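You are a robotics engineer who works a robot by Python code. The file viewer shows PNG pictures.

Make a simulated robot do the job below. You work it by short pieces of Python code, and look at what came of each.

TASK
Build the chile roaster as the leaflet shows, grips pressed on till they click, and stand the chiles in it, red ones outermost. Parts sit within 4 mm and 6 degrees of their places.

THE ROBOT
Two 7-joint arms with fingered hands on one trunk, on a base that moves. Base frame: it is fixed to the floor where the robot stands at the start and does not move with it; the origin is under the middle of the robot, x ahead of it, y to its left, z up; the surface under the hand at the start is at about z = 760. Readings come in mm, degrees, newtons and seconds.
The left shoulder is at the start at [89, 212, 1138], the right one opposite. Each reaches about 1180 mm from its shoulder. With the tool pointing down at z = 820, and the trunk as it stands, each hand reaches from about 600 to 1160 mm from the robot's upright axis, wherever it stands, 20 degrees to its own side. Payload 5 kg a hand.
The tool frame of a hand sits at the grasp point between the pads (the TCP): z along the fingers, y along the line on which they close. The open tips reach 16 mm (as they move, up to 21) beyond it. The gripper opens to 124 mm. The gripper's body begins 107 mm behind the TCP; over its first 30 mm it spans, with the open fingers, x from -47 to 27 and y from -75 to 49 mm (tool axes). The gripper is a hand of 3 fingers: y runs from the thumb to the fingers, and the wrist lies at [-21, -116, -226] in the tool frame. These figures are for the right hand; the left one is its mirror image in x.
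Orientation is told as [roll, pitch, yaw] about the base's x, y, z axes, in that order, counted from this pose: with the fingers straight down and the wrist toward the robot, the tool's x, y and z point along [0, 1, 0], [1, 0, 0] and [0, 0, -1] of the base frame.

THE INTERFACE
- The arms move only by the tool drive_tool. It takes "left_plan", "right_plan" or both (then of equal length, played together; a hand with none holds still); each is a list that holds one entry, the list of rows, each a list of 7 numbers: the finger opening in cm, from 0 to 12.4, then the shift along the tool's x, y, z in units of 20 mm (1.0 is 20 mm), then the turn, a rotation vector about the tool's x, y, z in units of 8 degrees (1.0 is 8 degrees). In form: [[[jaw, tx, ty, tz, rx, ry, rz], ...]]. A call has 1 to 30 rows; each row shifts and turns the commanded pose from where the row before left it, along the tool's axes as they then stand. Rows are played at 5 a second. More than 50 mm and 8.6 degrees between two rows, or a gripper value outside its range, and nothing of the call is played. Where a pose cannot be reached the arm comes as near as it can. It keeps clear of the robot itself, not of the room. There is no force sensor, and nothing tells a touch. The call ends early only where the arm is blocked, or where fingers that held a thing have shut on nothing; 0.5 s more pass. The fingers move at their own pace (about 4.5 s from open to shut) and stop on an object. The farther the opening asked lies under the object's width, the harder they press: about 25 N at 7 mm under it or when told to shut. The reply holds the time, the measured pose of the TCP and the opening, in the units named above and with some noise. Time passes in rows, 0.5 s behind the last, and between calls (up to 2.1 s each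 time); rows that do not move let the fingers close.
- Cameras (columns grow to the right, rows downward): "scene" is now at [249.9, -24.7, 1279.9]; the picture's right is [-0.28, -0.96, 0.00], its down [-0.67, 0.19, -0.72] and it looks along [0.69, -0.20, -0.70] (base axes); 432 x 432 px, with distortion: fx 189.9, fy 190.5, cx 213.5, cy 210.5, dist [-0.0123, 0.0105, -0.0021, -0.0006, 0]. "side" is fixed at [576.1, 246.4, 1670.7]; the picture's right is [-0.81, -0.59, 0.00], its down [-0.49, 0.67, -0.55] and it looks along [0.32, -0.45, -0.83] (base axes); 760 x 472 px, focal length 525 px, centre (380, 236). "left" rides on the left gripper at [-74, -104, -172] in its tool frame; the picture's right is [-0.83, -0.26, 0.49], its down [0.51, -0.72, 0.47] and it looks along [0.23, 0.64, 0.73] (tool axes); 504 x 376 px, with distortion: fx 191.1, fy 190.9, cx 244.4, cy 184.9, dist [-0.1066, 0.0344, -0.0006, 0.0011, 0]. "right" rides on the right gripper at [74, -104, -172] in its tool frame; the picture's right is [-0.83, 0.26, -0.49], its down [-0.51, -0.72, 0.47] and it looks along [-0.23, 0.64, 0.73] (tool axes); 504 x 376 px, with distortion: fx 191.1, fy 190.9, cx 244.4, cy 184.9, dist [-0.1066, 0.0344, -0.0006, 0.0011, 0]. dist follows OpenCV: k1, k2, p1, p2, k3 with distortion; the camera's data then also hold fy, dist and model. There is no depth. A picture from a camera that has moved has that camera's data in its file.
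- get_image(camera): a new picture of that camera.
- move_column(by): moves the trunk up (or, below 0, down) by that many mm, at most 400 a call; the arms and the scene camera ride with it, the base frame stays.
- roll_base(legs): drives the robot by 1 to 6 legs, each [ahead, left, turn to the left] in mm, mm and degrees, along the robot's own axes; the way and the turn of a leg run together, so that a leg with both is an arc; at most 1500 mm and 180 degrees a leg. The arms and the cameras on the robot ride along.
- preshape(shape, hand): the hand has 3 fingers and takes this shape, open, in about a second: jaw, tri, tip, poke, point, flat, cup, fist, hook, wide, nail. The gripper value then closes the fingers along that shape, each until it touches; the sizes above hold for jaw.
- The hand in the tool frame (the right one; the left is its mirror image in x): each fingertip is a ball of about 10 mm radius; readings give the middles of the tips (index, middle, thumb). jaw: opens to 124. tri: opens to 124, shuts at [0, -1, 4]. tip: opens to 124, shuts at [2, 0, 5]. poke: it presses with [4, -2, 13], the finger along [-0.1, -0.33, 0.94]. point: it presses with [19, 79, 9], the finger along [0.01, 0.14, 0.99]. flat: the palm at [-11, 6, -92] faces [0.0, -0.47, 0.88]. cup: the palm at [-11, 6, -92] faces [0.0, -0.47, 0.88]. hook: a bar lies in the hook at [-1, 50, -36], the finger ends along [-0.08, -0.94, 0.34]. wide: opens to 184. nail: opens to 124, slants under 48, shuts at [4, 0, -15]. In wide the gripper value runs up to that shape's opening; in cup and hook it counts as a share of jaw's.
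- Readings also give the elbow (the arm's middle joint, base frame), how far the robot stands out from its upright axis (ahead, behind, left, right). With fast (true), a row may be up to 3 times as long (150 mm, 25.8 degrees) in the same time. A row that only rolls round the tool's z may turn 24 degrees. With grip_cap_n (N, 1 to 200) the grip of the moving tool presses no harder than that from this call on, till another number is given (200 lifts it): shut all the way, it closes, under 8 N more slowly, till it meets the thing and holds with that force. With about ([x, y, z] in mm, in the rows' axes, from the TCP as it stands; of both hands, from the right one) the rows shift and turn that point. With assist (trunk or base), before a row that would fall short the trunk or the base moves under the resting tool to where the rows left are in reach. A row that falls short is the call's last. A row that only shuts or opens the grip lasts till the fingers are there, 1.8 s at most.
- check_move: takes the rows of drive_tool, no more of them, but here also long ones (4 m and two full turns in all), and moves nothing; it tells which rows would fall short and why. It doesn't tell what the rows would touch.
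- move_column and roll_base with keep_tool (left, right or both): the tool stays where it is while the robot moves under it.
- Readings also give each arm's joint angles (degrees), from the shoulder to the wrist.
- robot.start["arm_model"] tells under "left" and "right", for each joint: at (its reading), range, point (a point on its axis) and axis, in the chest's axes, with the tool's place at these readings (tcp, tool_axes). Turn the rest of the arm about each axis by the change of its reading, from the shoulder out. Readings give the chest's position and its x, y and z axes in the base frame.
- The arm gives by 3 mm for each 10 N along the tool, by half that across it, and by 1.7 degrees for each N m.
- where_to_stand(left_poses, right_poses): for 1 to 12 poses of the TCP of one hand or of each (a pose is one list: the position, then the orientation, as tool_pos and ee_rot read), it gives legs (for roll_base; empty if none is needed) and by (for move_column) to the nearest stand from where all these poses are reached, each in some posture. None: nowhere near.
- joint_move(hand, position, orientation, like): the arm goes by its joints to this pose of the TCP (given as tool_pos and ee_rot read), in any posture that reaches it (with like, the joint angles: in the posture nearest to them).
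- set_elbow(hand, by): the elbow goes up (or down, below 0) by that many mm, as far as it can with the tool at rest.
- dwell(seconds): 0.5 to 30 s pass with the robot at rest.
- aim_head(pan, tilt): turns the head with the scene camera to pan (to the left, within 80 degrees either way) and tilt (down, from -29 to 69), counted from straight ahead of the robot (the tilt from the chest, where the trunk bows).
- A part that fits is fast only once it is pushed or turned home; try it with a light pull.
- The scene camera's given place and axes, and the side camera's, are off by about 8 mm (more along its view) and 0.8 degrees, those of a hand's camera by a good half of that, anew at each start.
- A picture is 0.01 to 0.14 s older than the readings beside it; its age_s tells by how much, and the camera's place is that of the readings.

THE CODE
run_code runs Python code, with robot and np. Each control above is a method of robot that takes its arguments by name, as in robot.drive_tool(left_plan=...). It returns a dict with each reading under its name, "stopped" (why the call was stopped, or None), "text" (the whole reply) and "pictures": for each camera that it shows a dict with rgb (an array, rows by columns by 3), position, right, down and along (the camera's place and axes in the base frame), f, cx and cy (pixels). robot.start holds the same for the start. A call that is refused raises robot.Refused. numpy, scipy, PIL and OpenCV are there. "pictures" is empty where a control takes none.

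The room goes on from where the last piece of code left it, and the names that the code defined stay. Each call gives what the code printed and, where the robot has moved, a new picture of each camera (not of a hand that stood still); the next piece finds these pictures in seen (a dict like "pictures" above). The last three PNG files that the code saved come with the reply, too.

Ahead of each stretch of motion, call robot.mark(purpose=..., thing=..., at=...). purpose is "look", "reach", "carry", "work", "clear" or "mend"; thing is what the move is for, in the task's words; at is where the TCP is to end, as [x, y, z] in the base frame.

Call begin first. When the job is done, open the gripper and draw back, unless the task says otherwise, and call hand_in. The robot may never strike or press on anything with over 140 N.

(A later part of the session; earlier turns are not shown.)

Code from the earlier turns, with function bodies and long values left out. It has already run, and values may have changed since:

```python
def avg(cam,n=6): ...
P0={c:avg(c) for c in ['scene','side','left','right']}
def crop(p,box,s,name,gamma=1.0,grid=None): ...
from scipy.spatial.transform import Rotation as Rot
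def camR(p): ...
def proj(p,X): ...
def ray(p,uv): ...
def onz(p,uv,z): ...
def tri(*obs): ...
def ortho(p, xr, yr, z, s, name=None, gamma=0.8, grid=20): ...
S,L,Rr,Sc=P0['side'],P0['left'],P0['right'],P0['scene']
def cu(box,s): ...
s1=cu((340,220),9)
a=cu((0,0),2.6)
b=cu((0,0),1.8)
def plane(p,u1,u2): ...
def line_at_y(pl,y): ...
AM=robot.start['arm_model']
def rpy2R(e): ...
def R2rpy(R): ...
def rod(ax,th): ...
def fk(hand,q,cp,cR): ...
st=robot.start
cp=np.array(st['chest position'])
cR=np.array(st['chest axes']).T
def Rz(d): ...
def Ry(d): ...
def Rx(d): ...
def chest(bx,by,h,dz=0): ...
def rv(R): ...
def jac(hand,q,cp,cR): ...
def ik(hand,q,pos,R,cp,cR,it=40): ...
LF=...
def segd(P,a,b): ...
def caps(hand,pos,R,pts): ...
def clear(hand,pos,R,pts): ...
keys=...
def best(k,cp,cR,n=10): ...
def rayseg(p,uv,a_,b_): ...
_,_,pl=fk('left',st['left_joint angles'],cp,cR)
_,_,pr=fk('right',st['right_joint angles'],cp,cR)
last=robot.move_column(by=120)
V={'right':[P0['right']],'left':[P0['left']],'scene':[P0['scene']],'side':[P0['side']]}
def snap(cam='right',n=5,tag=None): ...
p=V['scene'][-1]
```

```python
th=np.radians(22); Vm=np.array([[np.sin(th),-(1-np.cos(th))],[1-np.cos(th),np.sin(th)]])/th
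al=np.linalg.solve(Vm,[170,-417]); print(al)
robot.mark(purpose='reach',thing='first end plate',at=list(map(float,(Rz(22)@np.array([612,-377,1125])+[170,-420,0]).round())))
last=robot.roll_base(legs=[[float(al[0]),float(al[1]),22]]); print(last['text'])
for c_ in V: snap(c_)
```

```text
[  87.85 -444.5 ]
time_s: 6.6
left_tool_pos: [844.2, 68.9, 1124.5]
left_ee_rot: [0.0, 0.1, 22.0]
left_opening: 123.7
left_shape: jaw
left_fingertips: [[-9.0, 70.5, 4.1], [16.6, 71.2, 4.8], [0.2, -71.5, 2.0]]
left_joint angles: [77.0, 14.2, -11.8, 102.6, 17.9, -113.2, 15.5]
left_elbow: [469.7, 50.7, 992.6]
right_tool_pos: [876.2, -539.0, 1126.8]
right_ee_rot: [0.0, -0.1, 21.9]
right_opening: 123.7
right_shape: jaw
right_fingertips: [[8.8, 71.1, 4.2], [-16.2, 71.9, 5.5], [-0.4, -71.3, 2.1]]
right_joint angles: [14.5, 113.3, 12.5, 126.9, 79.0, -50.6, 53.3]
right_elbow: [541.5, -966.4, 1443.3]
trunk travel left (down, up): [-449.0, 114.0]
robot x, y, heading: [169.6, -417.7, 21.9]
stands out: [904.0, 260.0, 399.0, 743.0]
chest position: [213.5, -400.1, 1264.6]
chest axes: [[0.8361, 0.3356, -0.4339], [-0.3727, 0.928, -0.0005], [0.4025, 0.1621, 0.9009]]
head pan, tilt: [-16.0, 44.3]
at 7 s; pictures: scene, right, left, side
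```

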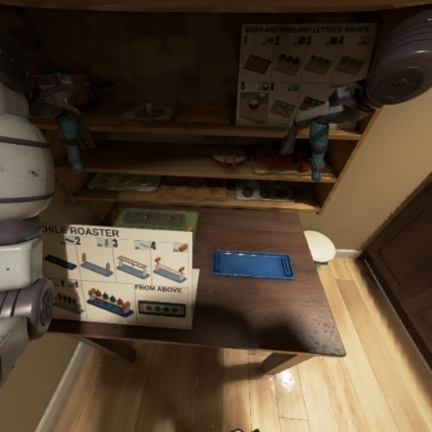

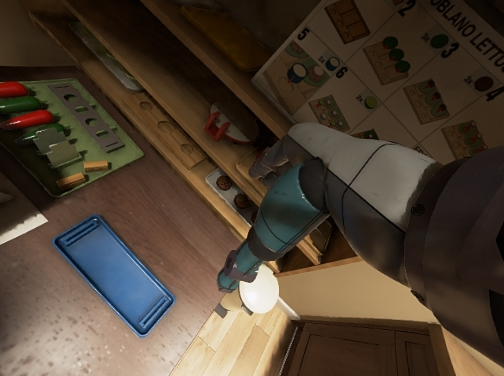

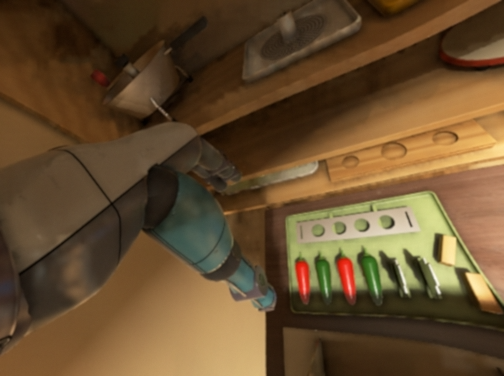

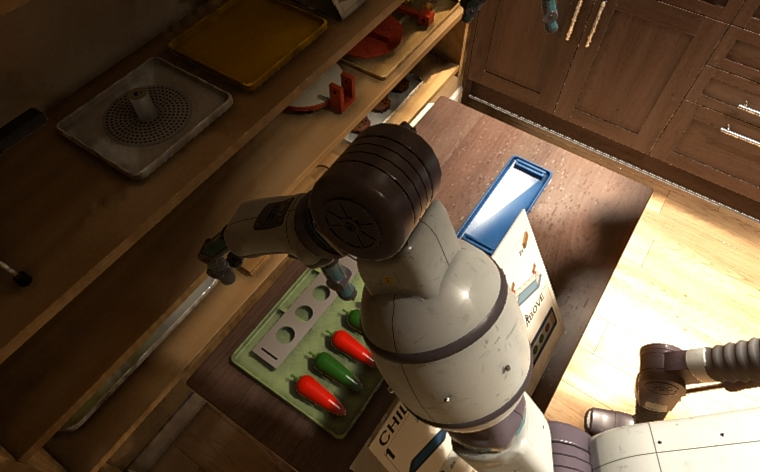

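```python
def getchest(r=None):
    r=r or last; return np.array(r['chest position']),np.array(r['chest axes']).T
def pose(r=None,hand='right'):
    r=r or last; return np.array(r[hand+'_tool_pos'],float),rpy2R(r[hand+'_ee_rot'])
cp,cR=getchest()
ql=np.array(last['left_joint angles'])
for qp in ([25,12,0,130,15,-70,15],[25,15,25,130,15,-70,15],[25,15,-35,130,15,-70,15],[30,20,-30,135,18,-95,15]):
    qp=np.array(qp,float); t_,TR_,pts_=fk('left',qp,cp,cR); print(qp,t_,R2rpy(TR_),pts_[3],pts_[5])
    print([ (fk('left',ql+(qp-ql)*s,cp,cR)[0].round().tolist(),round(clear('left',*fk('left',ql+(qp-ql)*s,cp,cR))[0])) for s in np.linspace(0,1,7)])
from scipy.spatial.transform import Slerp
from scipy.ndimage import gaussian_filter1d
def plan(p0,R0_,j0,wps,vmax=40,wmax=7.5,blend=25,acc=14):
    # wps: list of (pos,R,jaw mm); corners rounded, speed ramped
    Ps=[np.array(p0,float)]+[np.array(w[0],float) for w in wps]; Rs=[R0_]+[w[1] for w in wps]; Js=[j0]+[w[2] for w in wps]
    Ls=[max(np.linalg.norm(Ps[i+1]-Ps[i]),np.linalg.norm(rv(Rs[i+1]@Rs[i].T))*vmax/wmax,1e-3) for i in range(len(wps))]
    s=np.r_[0,np.cumsum(Ls)]; N=1000; u=np.linspace(0,s[-1],N); u[-1]=s[-1]
    Pd=np.stack([np.interp(u,s,[p[k] for p in Ps]) for k in range(3)],1); Q=Slerp(s,Rot.from_matrix(Rs))(u).as_quat(); Jd=np.interp(u,s,Js)
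    for i in range(1,N):
        if Q[i]@Q[i-1]<0: Q[i]*=-1
    if len(wps)>1 and blend>0:
        sg=min(blend/2/(s[-1]/N),N/5); D=np.c_[Pd,Q]; E=np.r_[2*D[0]-D[:0:-1],D,2*D[-1]-D[-2::-1]]
        D=gaussian_filter1d(E,sg,axis=0)[N-1:2*N-1]; Pd,Q=D[:,:3],D[:,3:]
    n=1
    while True:
        v=np.array([min(vmax,acc*(i+0.6),acc*(n-i-0.4)) for i in range(n)])
        if v.sum()>=s[-1]: break
        n+=1
    su=np.cumsum(v)/v.sum()*s[-1]
    return [(np.array([np.interp(x,u,Pd[:,k]) for k in range(3)]),Rot.from_quat([np.interp(x,u,Q[:,k]) for k in range(4)]).as_matrix(),float(np.interp(x,u,Jd))) for x in su]
def torows(p,R,path):
    rows=[]
    for p1,R1,j in path:
        rows.append([float(np.clip(j/10,0,12.4))]+[float(x) for x in R.T@(p1-p)/20]+[float(x) for x in rv(R.T@R1)/8]); p,R=p1,R1
    return rows
def sim(path,hand='right'):
    cp,cR=getchest(); q=np.array(last[hand+'_joint angles']); worst=(1e9,''); mg=1e9; em=0; rg=np.array(AM[hand]['range'])
    for p1,R1,j in path:
        q,e,pts=ik(hand,q,p1,R1,cp,cR); worst=min(worst,clear(hand,p1,R1,pts)); mg=min(mg,np.minimum(q-rg[:,0],rg[:,1]-q).min()); em=max(em,e)
    print('sim rows',len(path),'clear',round(worst[0]),worst[1],'margin',round(mg),'err',round(em,1),'q',q.round(),'elbow',pts[3].round())
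    return worst[0]
C={}
def sync():
    C['p'],C['R']=pose()
sync(); C['j']=124
def report():
    p,R=pose(); cp,cR=getchest(); t_,TR_,pts_=fk('right',last['right_joint angles'],cp,cR); cl=clear('right',p,R,pts_)
    print('t',last['time_s'],'stopped',last['stopped'],'pos',p,'rot',last['right_ee_rot'],'open',last['right_opening'],'| meas-cmd',p-C['p'],rv(R@C['R'].T))
    print('   q',last['right_joint angles'],'elbow',last['right_elbow'],'chest',cp,'clear',round(cl[0]),cl[1],'tips',last['right_fingertips'])
def play(path,**kw):
    global last
    for i in range(0,len(path),30):
        seg=path[i:i+30]; rows=torows(C['p'],C['R'],seg)
        last=robot.drive_tool(right_plan=[rows],**kw); C['p'],C['R'],C['j']=seg[-1]; report()
        if last['stopped']:
            print(last['text']); sync(); raise RuntimeError('stopped')
def go(wps,dry=False,hold=0,cap=None,**kw):
    path=plan(C['p'],C['R'],C['j'],wps,**kw); path+= [path[-1]]*hold
    if dry:
        sim(path); print(robot.check_move(right_plan=[torows(C['p'],C['R'],path)[:30]])['text']); return path
    play(path,**({} if cap is None else {'grip_cap_n':cap}))
def mark(pu,th,at): robot.mark(purpose=pu,thing=th,at=[round(float(x),1) for x in at])
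crop(V['right'][-1],(0,70,200,350),4.5,'a.png',0.7,20)
crop(V['left'][-1],(280,180,504,330),6,'b.png',0.8,20)
```

```text
[ 25.  12.   0. 130.  15. -70.  15.] [695.87   3.69 871.3 ] [-13.27 -19.9   24.91] [142.26 -93.65 787.47] [ 500.28   -7.07 1033.67]
[([843.0, 67.0, 1125.0], 72), ([838.0, 57.0, 1064.0], 60), ([823.0, 46.0, 1009.0], 51), ([801.0, 35.0, 962.0], 27), ([772.0, 24.0, 923.0], -20), ([736.0, 14.0, 892.0], -34), ([696.0, 4.0, 871.0], -35)]
[ 25.  15.  25. 130.  15. -70.  15.] [583.36 246.39 937.24] [-11.49 -26.31  48.51] [124.71 -58.63 797.26] [ 401.59  140.31 1080.2 ]
[([843.0, 67.0, 1125.0], 72), ([828.0, 91.0, 1077.0], 71), ([801.0, 119.0, 1033.0], 70), ([762.0, 151.0, 996.0], 31), ([712.0, 185.0, 966.0], -9), ([651.0, 218.0, 945.0], -16), ([583.0, 246.0, 937.0], -25)]
[ 25.  15. -35. 130.  15. -70.  15.] [ 653.61 -323.4   790.74] [-12.84 -11.51  -9.34] [134.55 -91.96 788.06] [ 510.8  -227.94  978.43]
[([843.0, 67.0, 1125.0], 72), ([843.0, 23.0, 1043.0], 49), ([830.0, -32.0, 966.0], 25), ([804.0, -97.0, 899.0], 1), ([764.0, -169.0, 845.0], -35), ([713.0, -246.0, 808.0], -34), ([654.0, -323.0, 791.0], -34)]
[ 30.  20. -30. 135.  18. -95.  15.] [ 597.54 -215.65  802.52] [-2.78  5.55 -7.07] [157.08 -36.75 803.7 ] [ 508.66 -172.06 1036.9 ]
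[([843.0, 67.0, 1125.0], 72), ([825.0, 34.0, 1052.0], 60), ([797.0, -6.0, 985.0], 47), ([759.0, -52.0, 923.0], 17), ([713.0, -104.0, 871.0], -34), ([658.0, -159.0, 830.0], -33), ([598.0, -216.0, 803.0], -27)]
at 7 s; pictures: a.png, b.png
```

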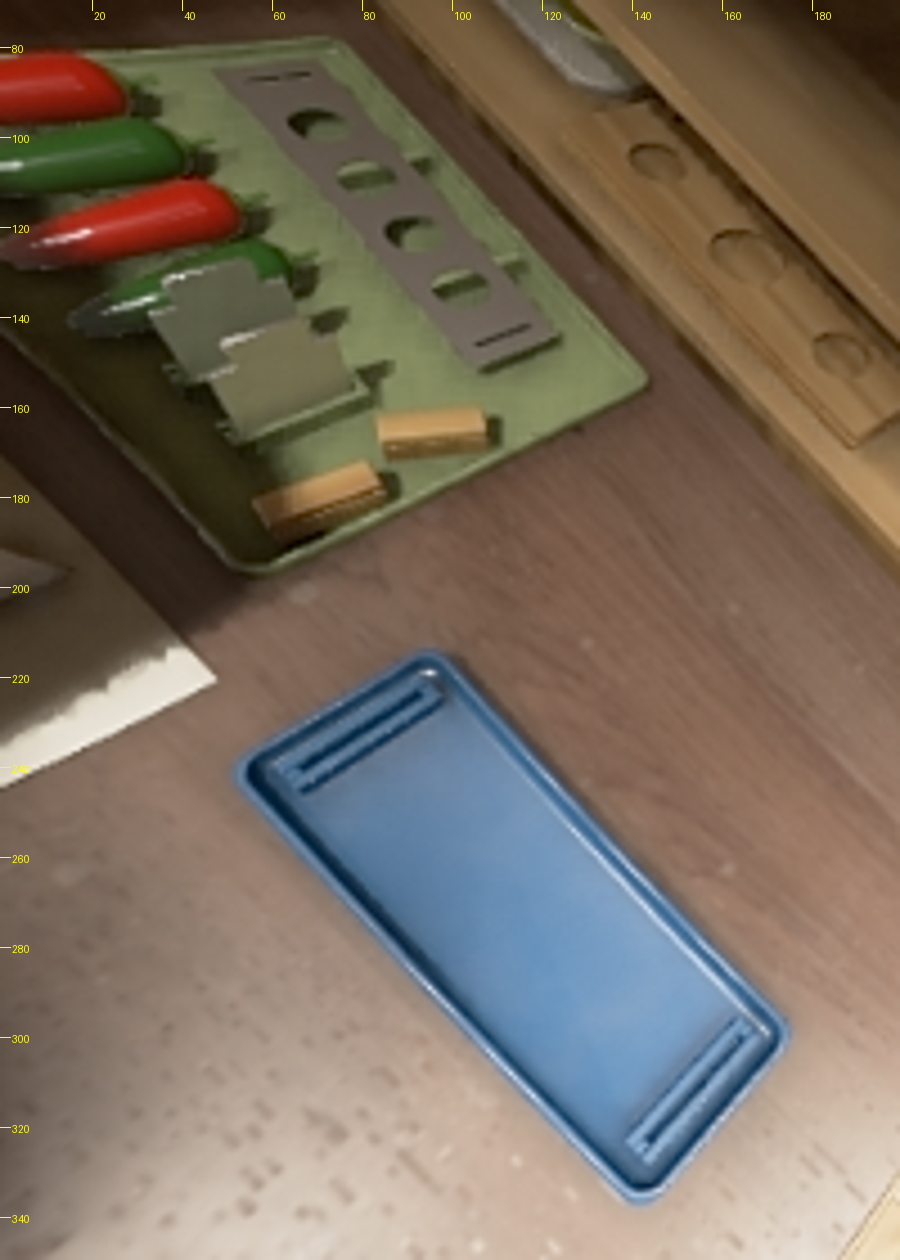

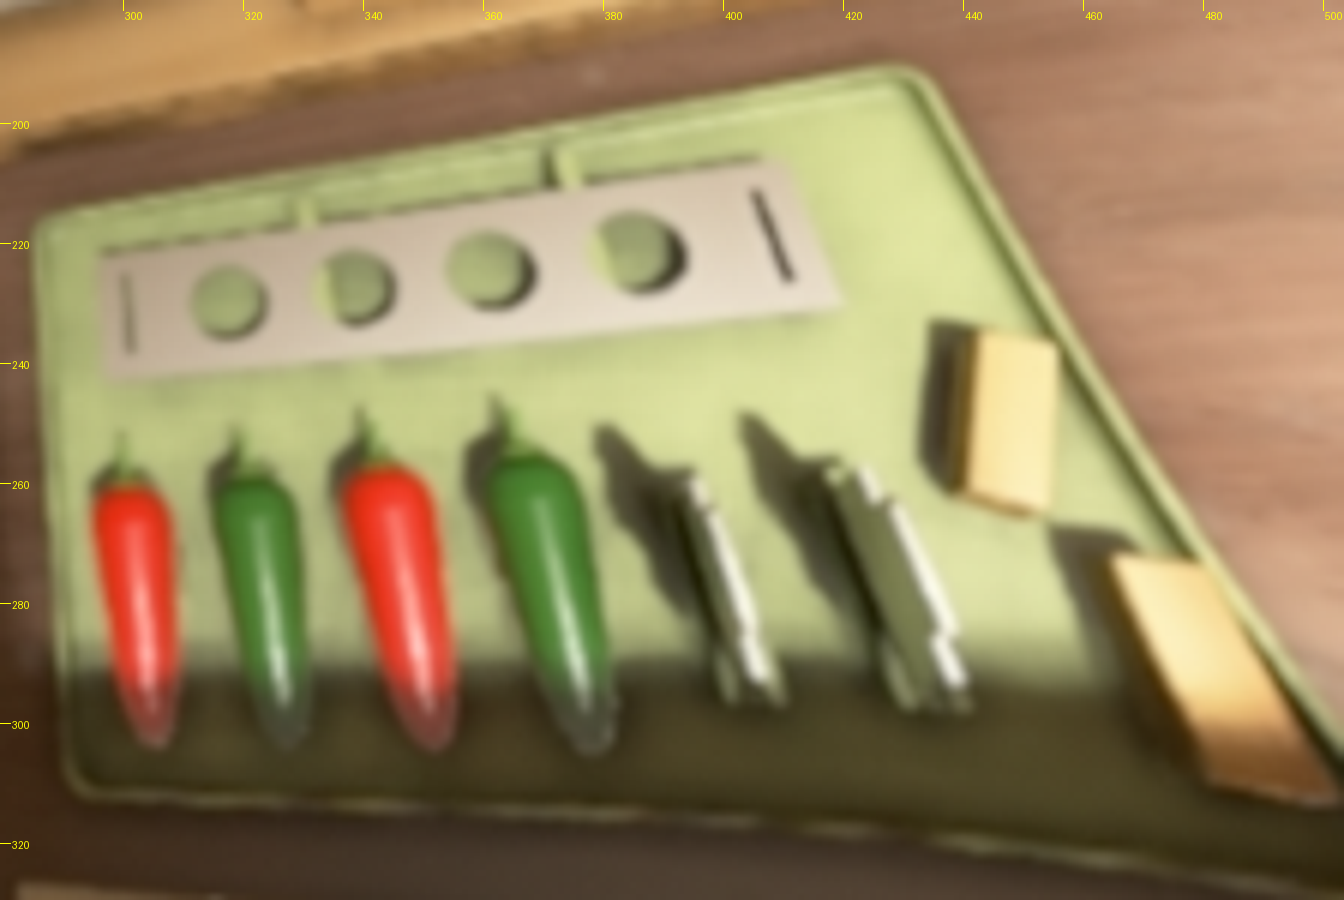

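```python
for qp in ([50,20,30,132,15,-85,15],[48,18,35,136,15,-90,15],[52,18,32,136,18,-95,15]):
    qp=np.array(qp,float); t_,TR_,pts_=fk('left',qp,cp,cR); print(qp,t_,R2rpy(TR_),pts_[3],pts_[5])
    print([ (fk('left',ql+(qp-ql)*s,cp,cR)[0].round().tolist(),round(clear('left',*fk('left',ql+(qp-ql)*s,cp,cR))[0])) for s in np.linspace(0,1,7)])
R2=V['right'][2]; L2=V['left'][2]; ra=cu((0,70),4.5); lb=cu((280,180),6)
print('plateB tab near',tri((R2,ra(220,341)),(L2,lb(951,635)),(S,s1(607,548))))
print('plateB tab far',tri((R2,ra(300,316)),(L2,lb(888,500)),(S,s1(460,462))))
print('plateA tab near',tri((R2,ra(162,280)),(L2,lb(750,636)),(S,s1(487,710))))
print('plateA tab far',tri((R2,ra(247,261)),(L2,lb(707,505)),(S,s1(340,624))))
print('rack',tri((R2,ra(480,369)),(L2,lb(845,308)),(S,s1(243,358))))
_=go([([815,-400,965],rpy2R([0,0,62]),70)],dry=True)
```

```text
[ 50.  20.  30. 132.  15. -85.  15.] [ 586.17  309.62 1185.92] [-19.85 -38.3   58.88] [279.66  48.92 864.41] [ 390.75  173.12 1274.91]
[([843.0, 67.0, 1125.0], 72), ([823.0, 106.0, 1129.0], 88), ([794.0, 149.0, 1135.0], 108), ([756.0, 194.0, 1143.0], 95), ([708.0, 238.0, 1154.0], 75), ([651.0, 277.0, 1168.0], 57), ([586.0, 310.0, 1186.0], 42)]
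[ 48.  18.  35. 136.  15. -90.  15.] [ 540.18  304.02 1167.79] [-21.56 -34.88  63.11] [272.13  31.81 851.84] [ 353.34  162.79 1267.21]
[([843.0, 67.0, 1125.0], 72), ([818.0, 106.0, 1129.0], 89), ([782.0, 149.0, 1133.0], 107), ([736.0, 194.0, 1139.0], 88), ([680.0, 237.0, 1145.0], 66), ([614.0, 275.0, 1155.0], 46), ([540.0, 304.0, 1168.0], 30)]
[ 52.  18.  32. 136.  18. -95.  15.] [ 567.46  271.19 1184.84] [-21.88 -33.2   57.48] [299.45  41.18 866.62] [ 368.48  152.39 1289.87]
[([843.0, 67.0, 1125.0], 72), ([817.0, 100.0, 1134.0], 90), ([783.0, 138.0, 1143.0], 104), ([741.0, 176.0, 1152.0], 99), ([690.0, 213.0, 1162.0], 79), ([632.0, 245.0, 1172.0], 61), ([567.0, 271.0, 1185.0], 45)]
plateB tab near (array([ 807.32, -149.87,  843.67]), [array([-6.4,  2.6]), array([-3.5, -4.3]), array([-1.9, -2.8])])
plateB tab far (array([ 842.02, -148.63,  843.78]), [array([-5.3,  2.4]), array([-2.6, -3.6]), array([-1.8, -2.6])])
plateA tab near (array([ 805.9 , -106.17,  841.8 ]), [array([-6.8,  2.1]), array([-1.8, -4. ]), array([-2. , -2.2])])
plateA tab far (array([ 841.1 , -105.26,  840.61]), [array([-4.9,  2. ]), array([-1.4, -2.6]), array([-2.1, -2.4])])
rack (array([ 916.13, -172.92,  780.5 ]), [array([-4.2,  2.5]), array([-2.3, -3. ]), array([-1.5, -2.8])])
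sim rows 9 clear 100 fing-shelf margin 15 err 0.2 q [-19. 126.  23. 126.  71. -20.  36.] elbow [ 661. -857. 1443.]
every row is in reach
right fingertips at the last pose, as now bent (base frame): [[841.0, -334.0, 961.0], [864.0, -344.0, 960.0], [782.0, -464.0, 963.0]]
at 7 s; pictures: scene, side
```

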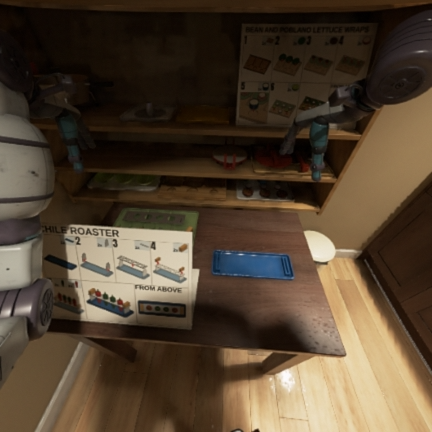

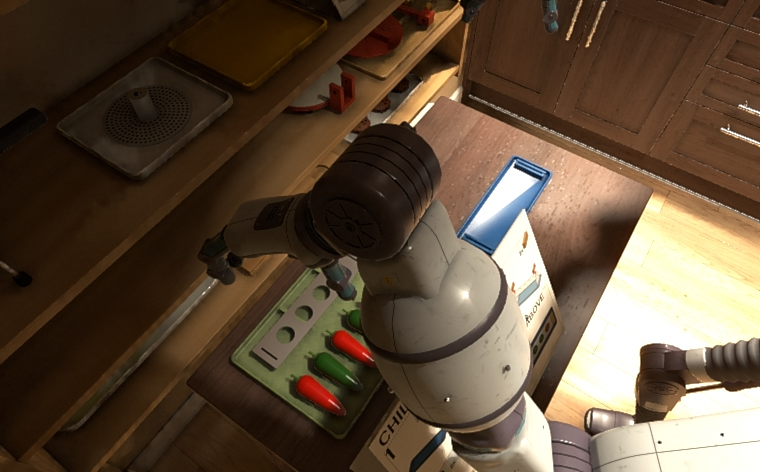

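```python
qp=np.array([49,16,22,137,18,-95,15.]); t_,TR_,pts_=fk('left',qp,cp,cR); print(t_,R2rpy(TR_))
cl=[round(clear('left',*fk('left',ql+(qp-ql)*s,cp,cR))[0]) for s in np.linspace(0,1,9)]; print(cl)
assert min(cl)>50
mark('clear','left arm, out of the way over the tray',t_)
last=robot.joint_move(hand='left',position=[float(x) for x in t_],orientation=[float(x) for x in R2rpy(TR_)],like=[float(x) for x in qp]); print(last['text'])
sync()
mark('reach','first end plate',[815,-400,965])
go([([815,-400,965],rpy2R([0,0,62]),70)])
for c_ in V: snap(c_)
```

```text
[ 625.62  192.14 1140.47] [-16.19 -30.13  44.91]
[72, 81, 94, 105, 89, 71, 55, 41, 28]
Traceback (most recent call last):
  File "code13", line 4, in <module>
    assert min(cl)>50
           ^^^^^^^^^^
AssertionError
at 7 s; pictures: none, as the robot has not moved
```

```python
print(clear('left',t_,TR_,pts_),pts_[3])
def clear(hand,pos,R,pts):
    out=[]
    for nme,a_,b_,r_ in caps(hand,pos,R,pts):
        out.append((segd(LF,a_,b_)-r_,nme+'-leaf')); out.append((min(1033-0.025*a_[1]-a_[0],1033-0.025*b_[1]-b_[0])-r_,nme+'-shelf'))
        out.append((415-max(a_[1],b_[1])-r_,nme+'-wall'))
        if nme in('upper','fore','cam','wrist'):
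            Q=a_+np.linspace(0,1,20)[:,None]*(b_-a_); D=Q-np.clip(Q,[480,-720,0],[1050,200,760])
            out.append((np.linalg.norm(D,axis=1).min()-r_,nme+'-table'))
    return sorted(out)[0]
cl=[round(clear('left',*fk('left',ql+(qp-ql)*s,cp,cR))[0]) for s in np.linspace(0,1,9)]; print(cl)
assert min(cl)>50
mark('clear','left arm, out of the way over the tray',t_)
last=robot.joint_move(hand='left',position=[float(x) for x in t_],orientation=[float(x) for x in R2rpy(TR_)],like=[float(x) for x in qp]); print(last['text'])
sync()
mark('reach','first end plate',[815,-400,965])
go([([815,-400,965],rpy2R([0,0,62]),70)])
for c_ in V: snap(c_)
```

```text
(np.float64(27.961668660470423), 'fore-table') [293.15  15.85 849.96]
[72, 81, 94, 105, 95, 80, 71, 75, 94]
time_s: 12.3
left_tool_pos: [626.1, 191.2, 1140.9]
left_ee_rot: [-16.0, -30.3, 45.0]
left_opening: 123.5
left_shape: jaw
left_fingertips: [[-9.0, 70.5, 4.1], [15.2, 71.6, 5.1], [0.2, -71.5, 2.0]]
left_joint angles: [8.8, 89.5, 18.6, 137.4, 26.3, -59.8, 90.1]
left_elbow: [5.8, 263.3, 1252.9]
right_tool_pos: [877.5, -540.5, 1126.4]
right_ee_rot: [0.0, -0.1, 21.9]
right_opening: 123.7
right_shape: jaw
right_fingertips: [[8.8, 71.1, 4.2], [-16.2, 71.9, 5.5], [-0.4, -71.3, 2.1]]
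right_joint angles: [14.7, 113.3, 12.5, 126.9, 79.1, -50.6, 53.3]
right_elbow: [540.6, -967.8, 1441.1]
trunk travel left (down, up): [-449.0, 114.0]
robot x, y, heading: [169.8, -418.0, 21.9]
stands out: [727.0, 260.0, 772.0, 744.0]
chest position: [215.3, -398.9, 1264.6]
chest axes: [[0.8355, 0.3356, -0.4352], [-0.3727, 0.928, 0.0001], [0.4039, 0.1621, 0.9003]]
head pan, tilt: [-16.0, 44.4]
t 14.6 stopped None pos [ 814.1 -400.6  966.2] rot [-0.2, 0.3, 62.0] open 65.2 | meas-cmd [-0.9 -0.6  1.2] [-0.36 -0.04  0.  ]
   q [-18.1, 125.7, 23.4, 126.8, 70.3, -21.1, 36.9] elbow [659.3, -858.1, 1439.8] chest [ 215.1 -398.6 1264.7] clear 153 palm-leaf tips [[8.4, 42.3, 4.9], [-15.0, 42.9, 5.0], [0.7, -42.5, 4.6]]
at 15 s; pictures: scene, right, left, side
```

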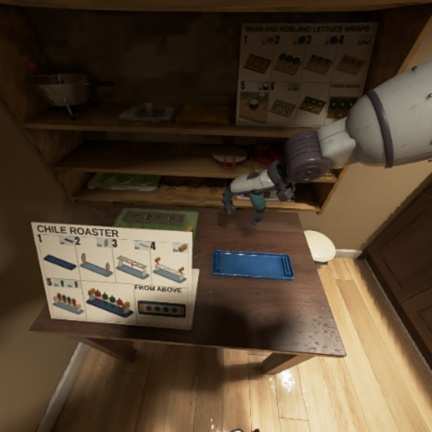

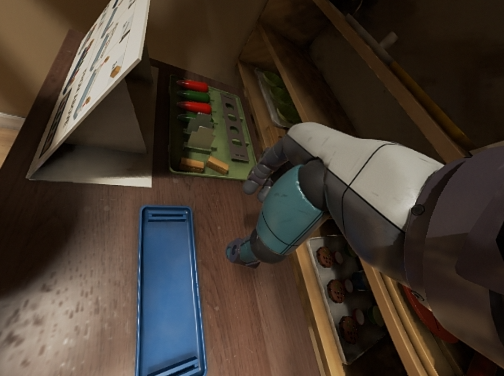

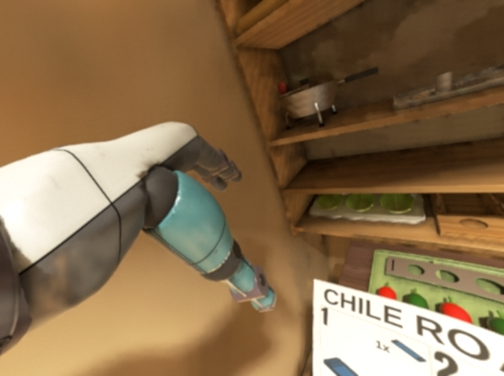

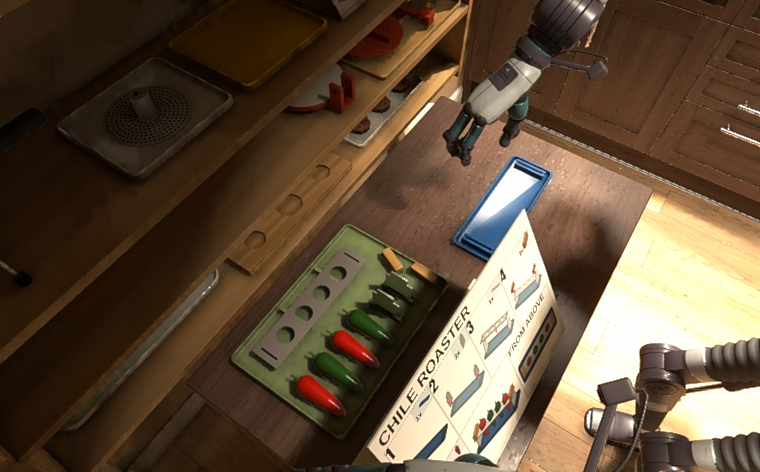

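```python
R3=V['right'][3]
crop(R3,(140,60,270,240),7,'a.png',0.6,10)
crop(V['right'][2],(20,70,160,250),7,'b.png',0.6,10)
crop(V['right'][1],(60,80,290,350),4.5,'c.png',0.6,10)
```

```text
at 15 s; pictures: a.png, b.png, c.png
```

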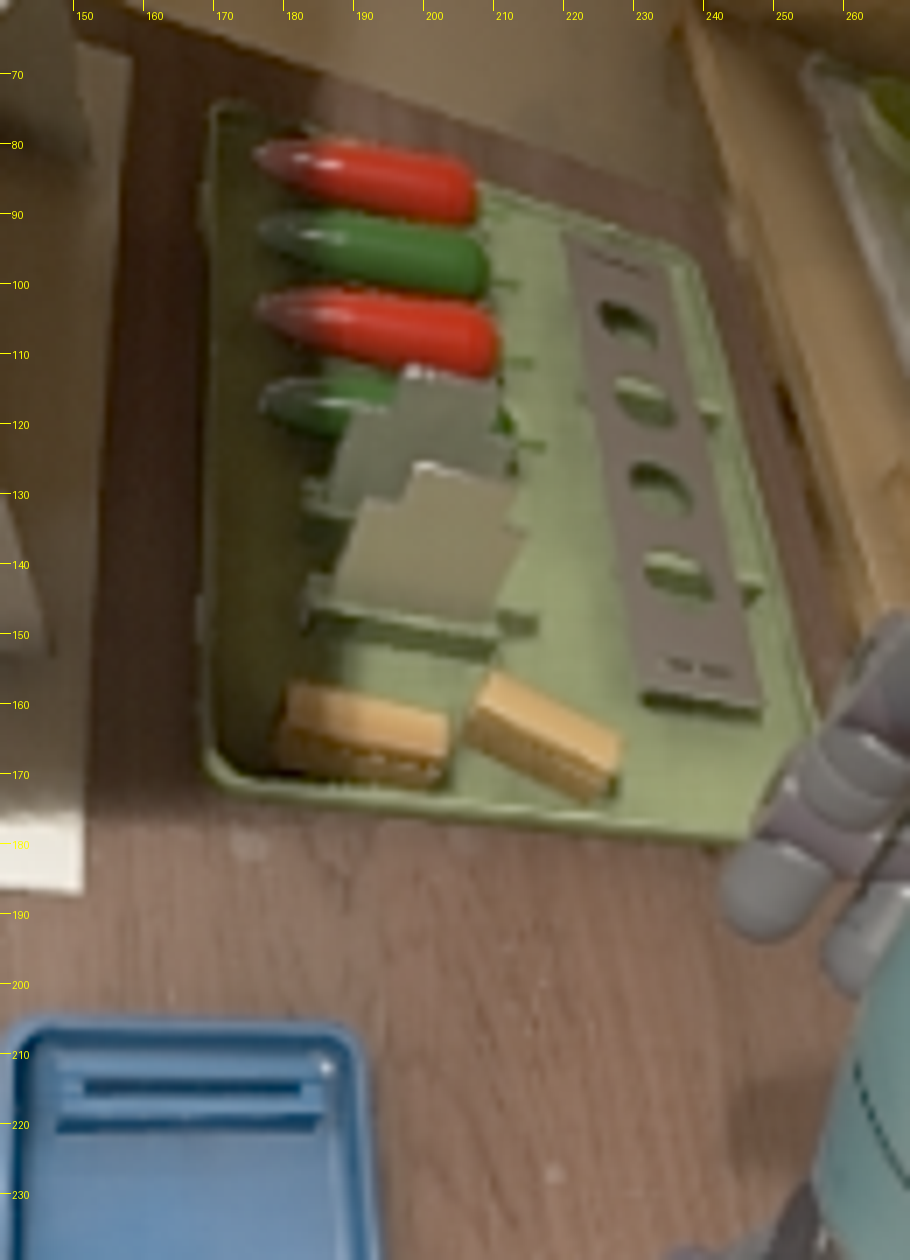

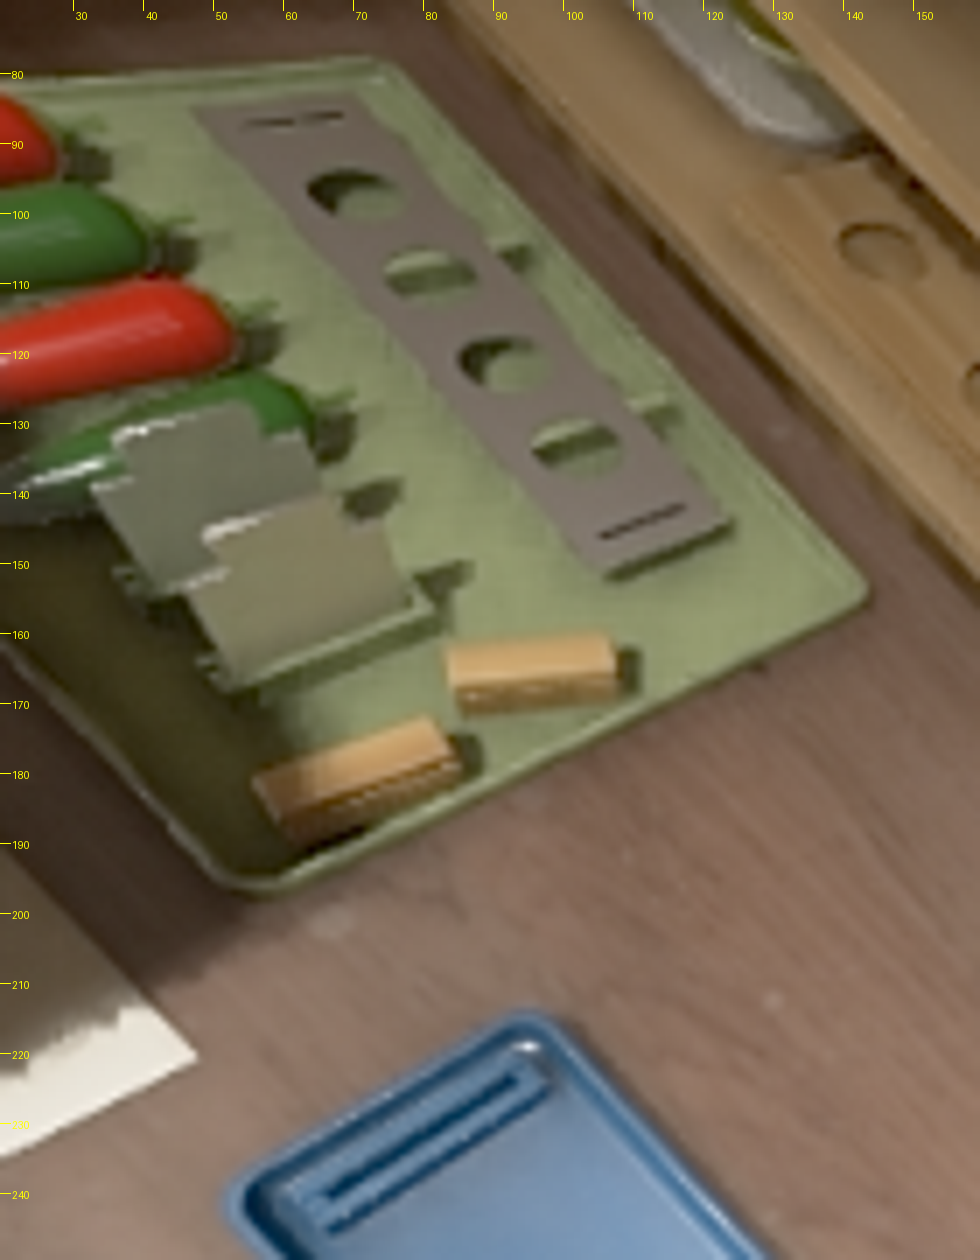

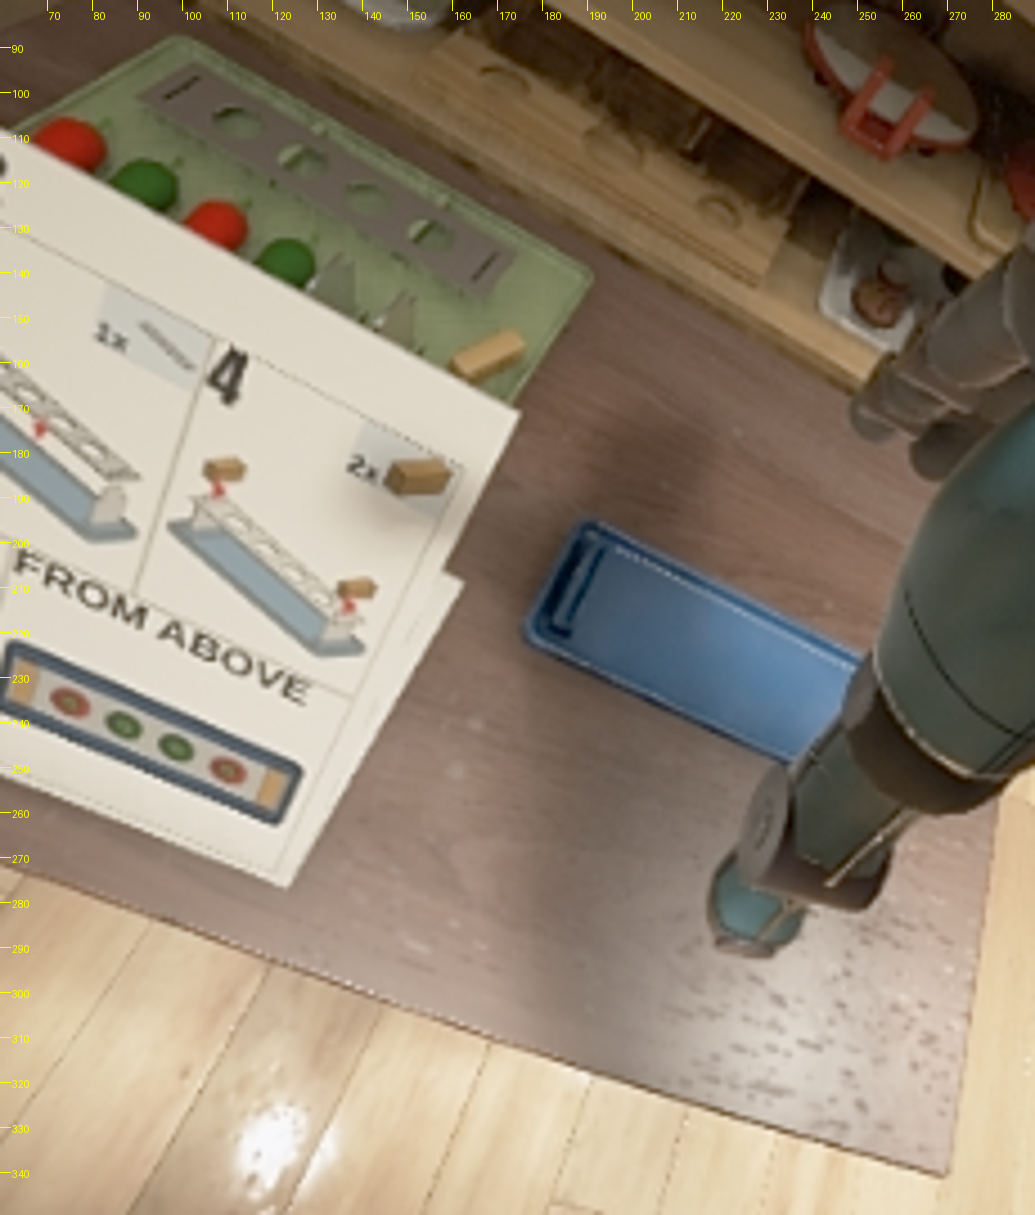

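```python
w=[([822,-160,888],rpy2R([0,0,91]),30)]
path=plan(C['p'],C['R'],C['j'],w); assert sim(path)>25
mark('reach','first end plate',w[0][0])
play(path)
R4=snap('right'); snap('side'); snap('scene')
crop(R4,(170,110,330,290),7,'a.png',0.6,10)
```

```text
sim rows 9 clear 42 cam-leaf margin 0 err 1.4 q [-51. 147.  53. 102. 105. -23. -12.] elbow [ 779. -655. 1334.]
t 16.9 stopped None pos [ 821.3 -158.9  888.1] rot [-0.1, 0.0, 91.0] open 30.0 | meas-cmd [-0.7  1.1  0.1] [ 0.  -0.1  0. ]
   q [-52.5, 146.3, 55.9, 101.8, 102.4, -24.7, -11.2] elbow [780.9, -659.5, 1323.9] chest [ 214.9 -398.2 1265.8] clear 43 cam-leaf tips [[8.2, 22.9, 4.6], [-15.0, 23.8, 2.8], [0.0, -23.6, 3.3]]
at 17 s; pictures: scene, right, side, a.png
```

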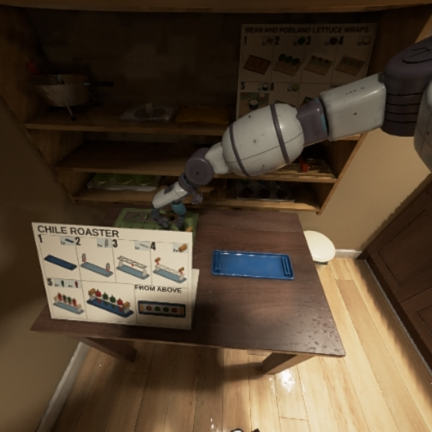

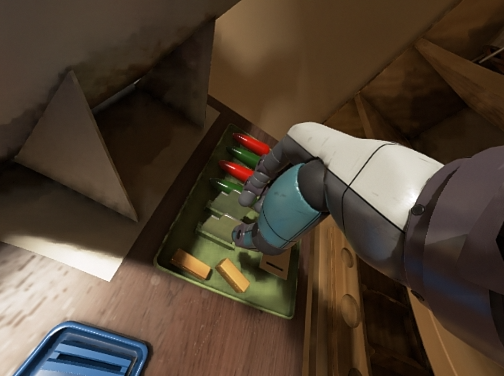

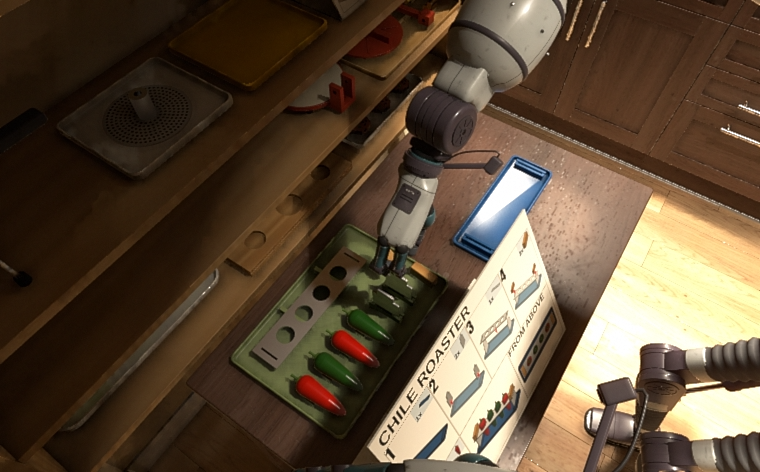

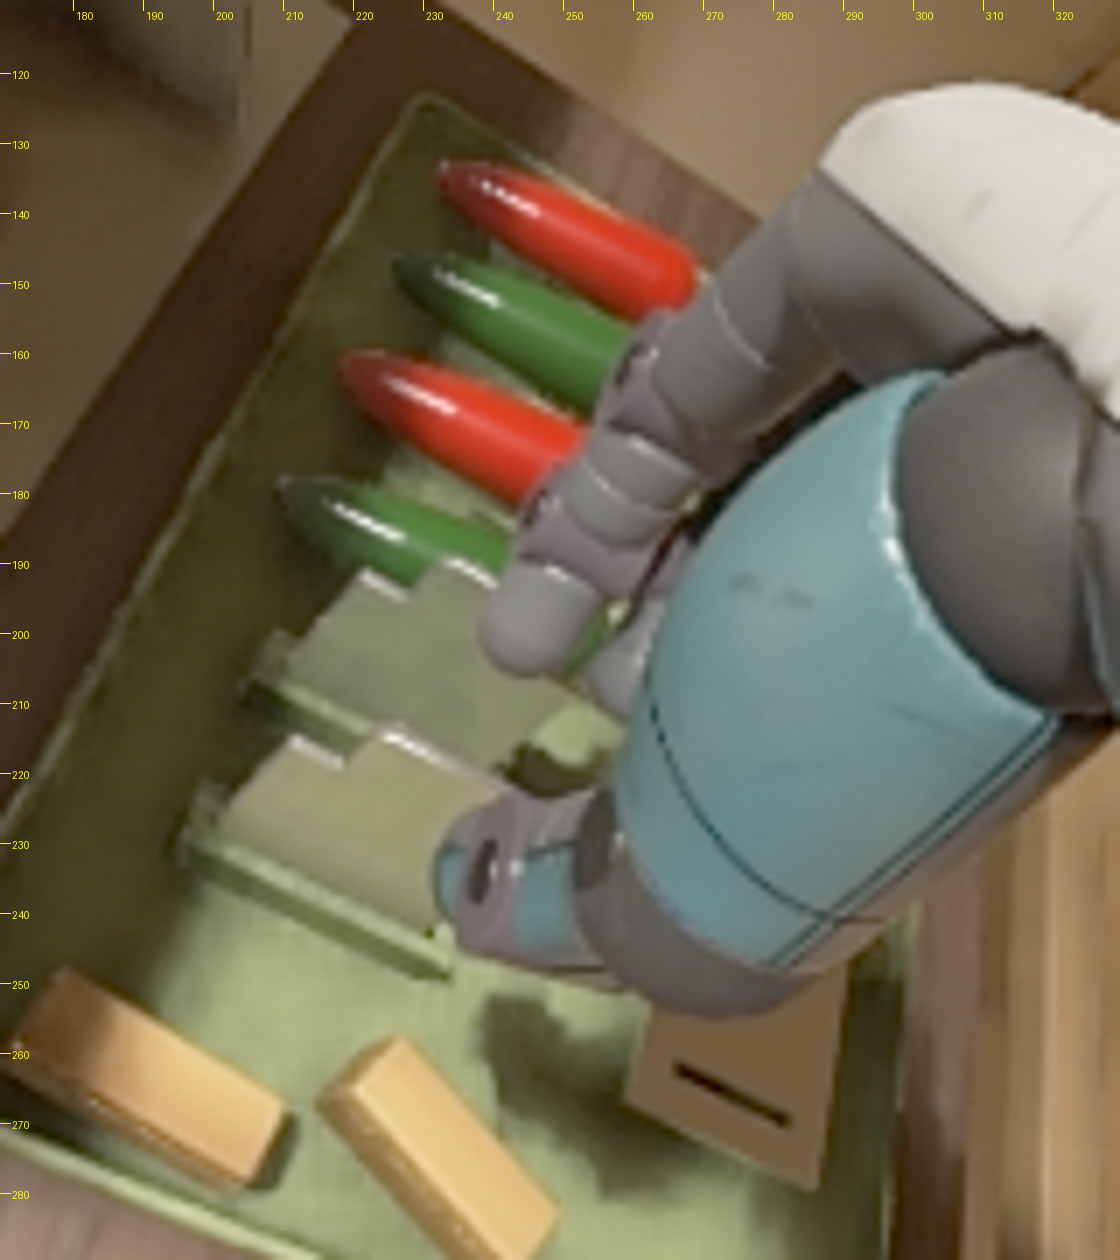

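```python
crop(R4,(0,230,300,376),4.5,'a.png',0.7,10)
crop(R3,(10,150,270,376),5,'b.png',0.6,10)
crop(R2,(0,190,220,376),6,'c.png',0.8,10)
```

```text
at 17 s; pictures: a.png, b.png, c.png
```

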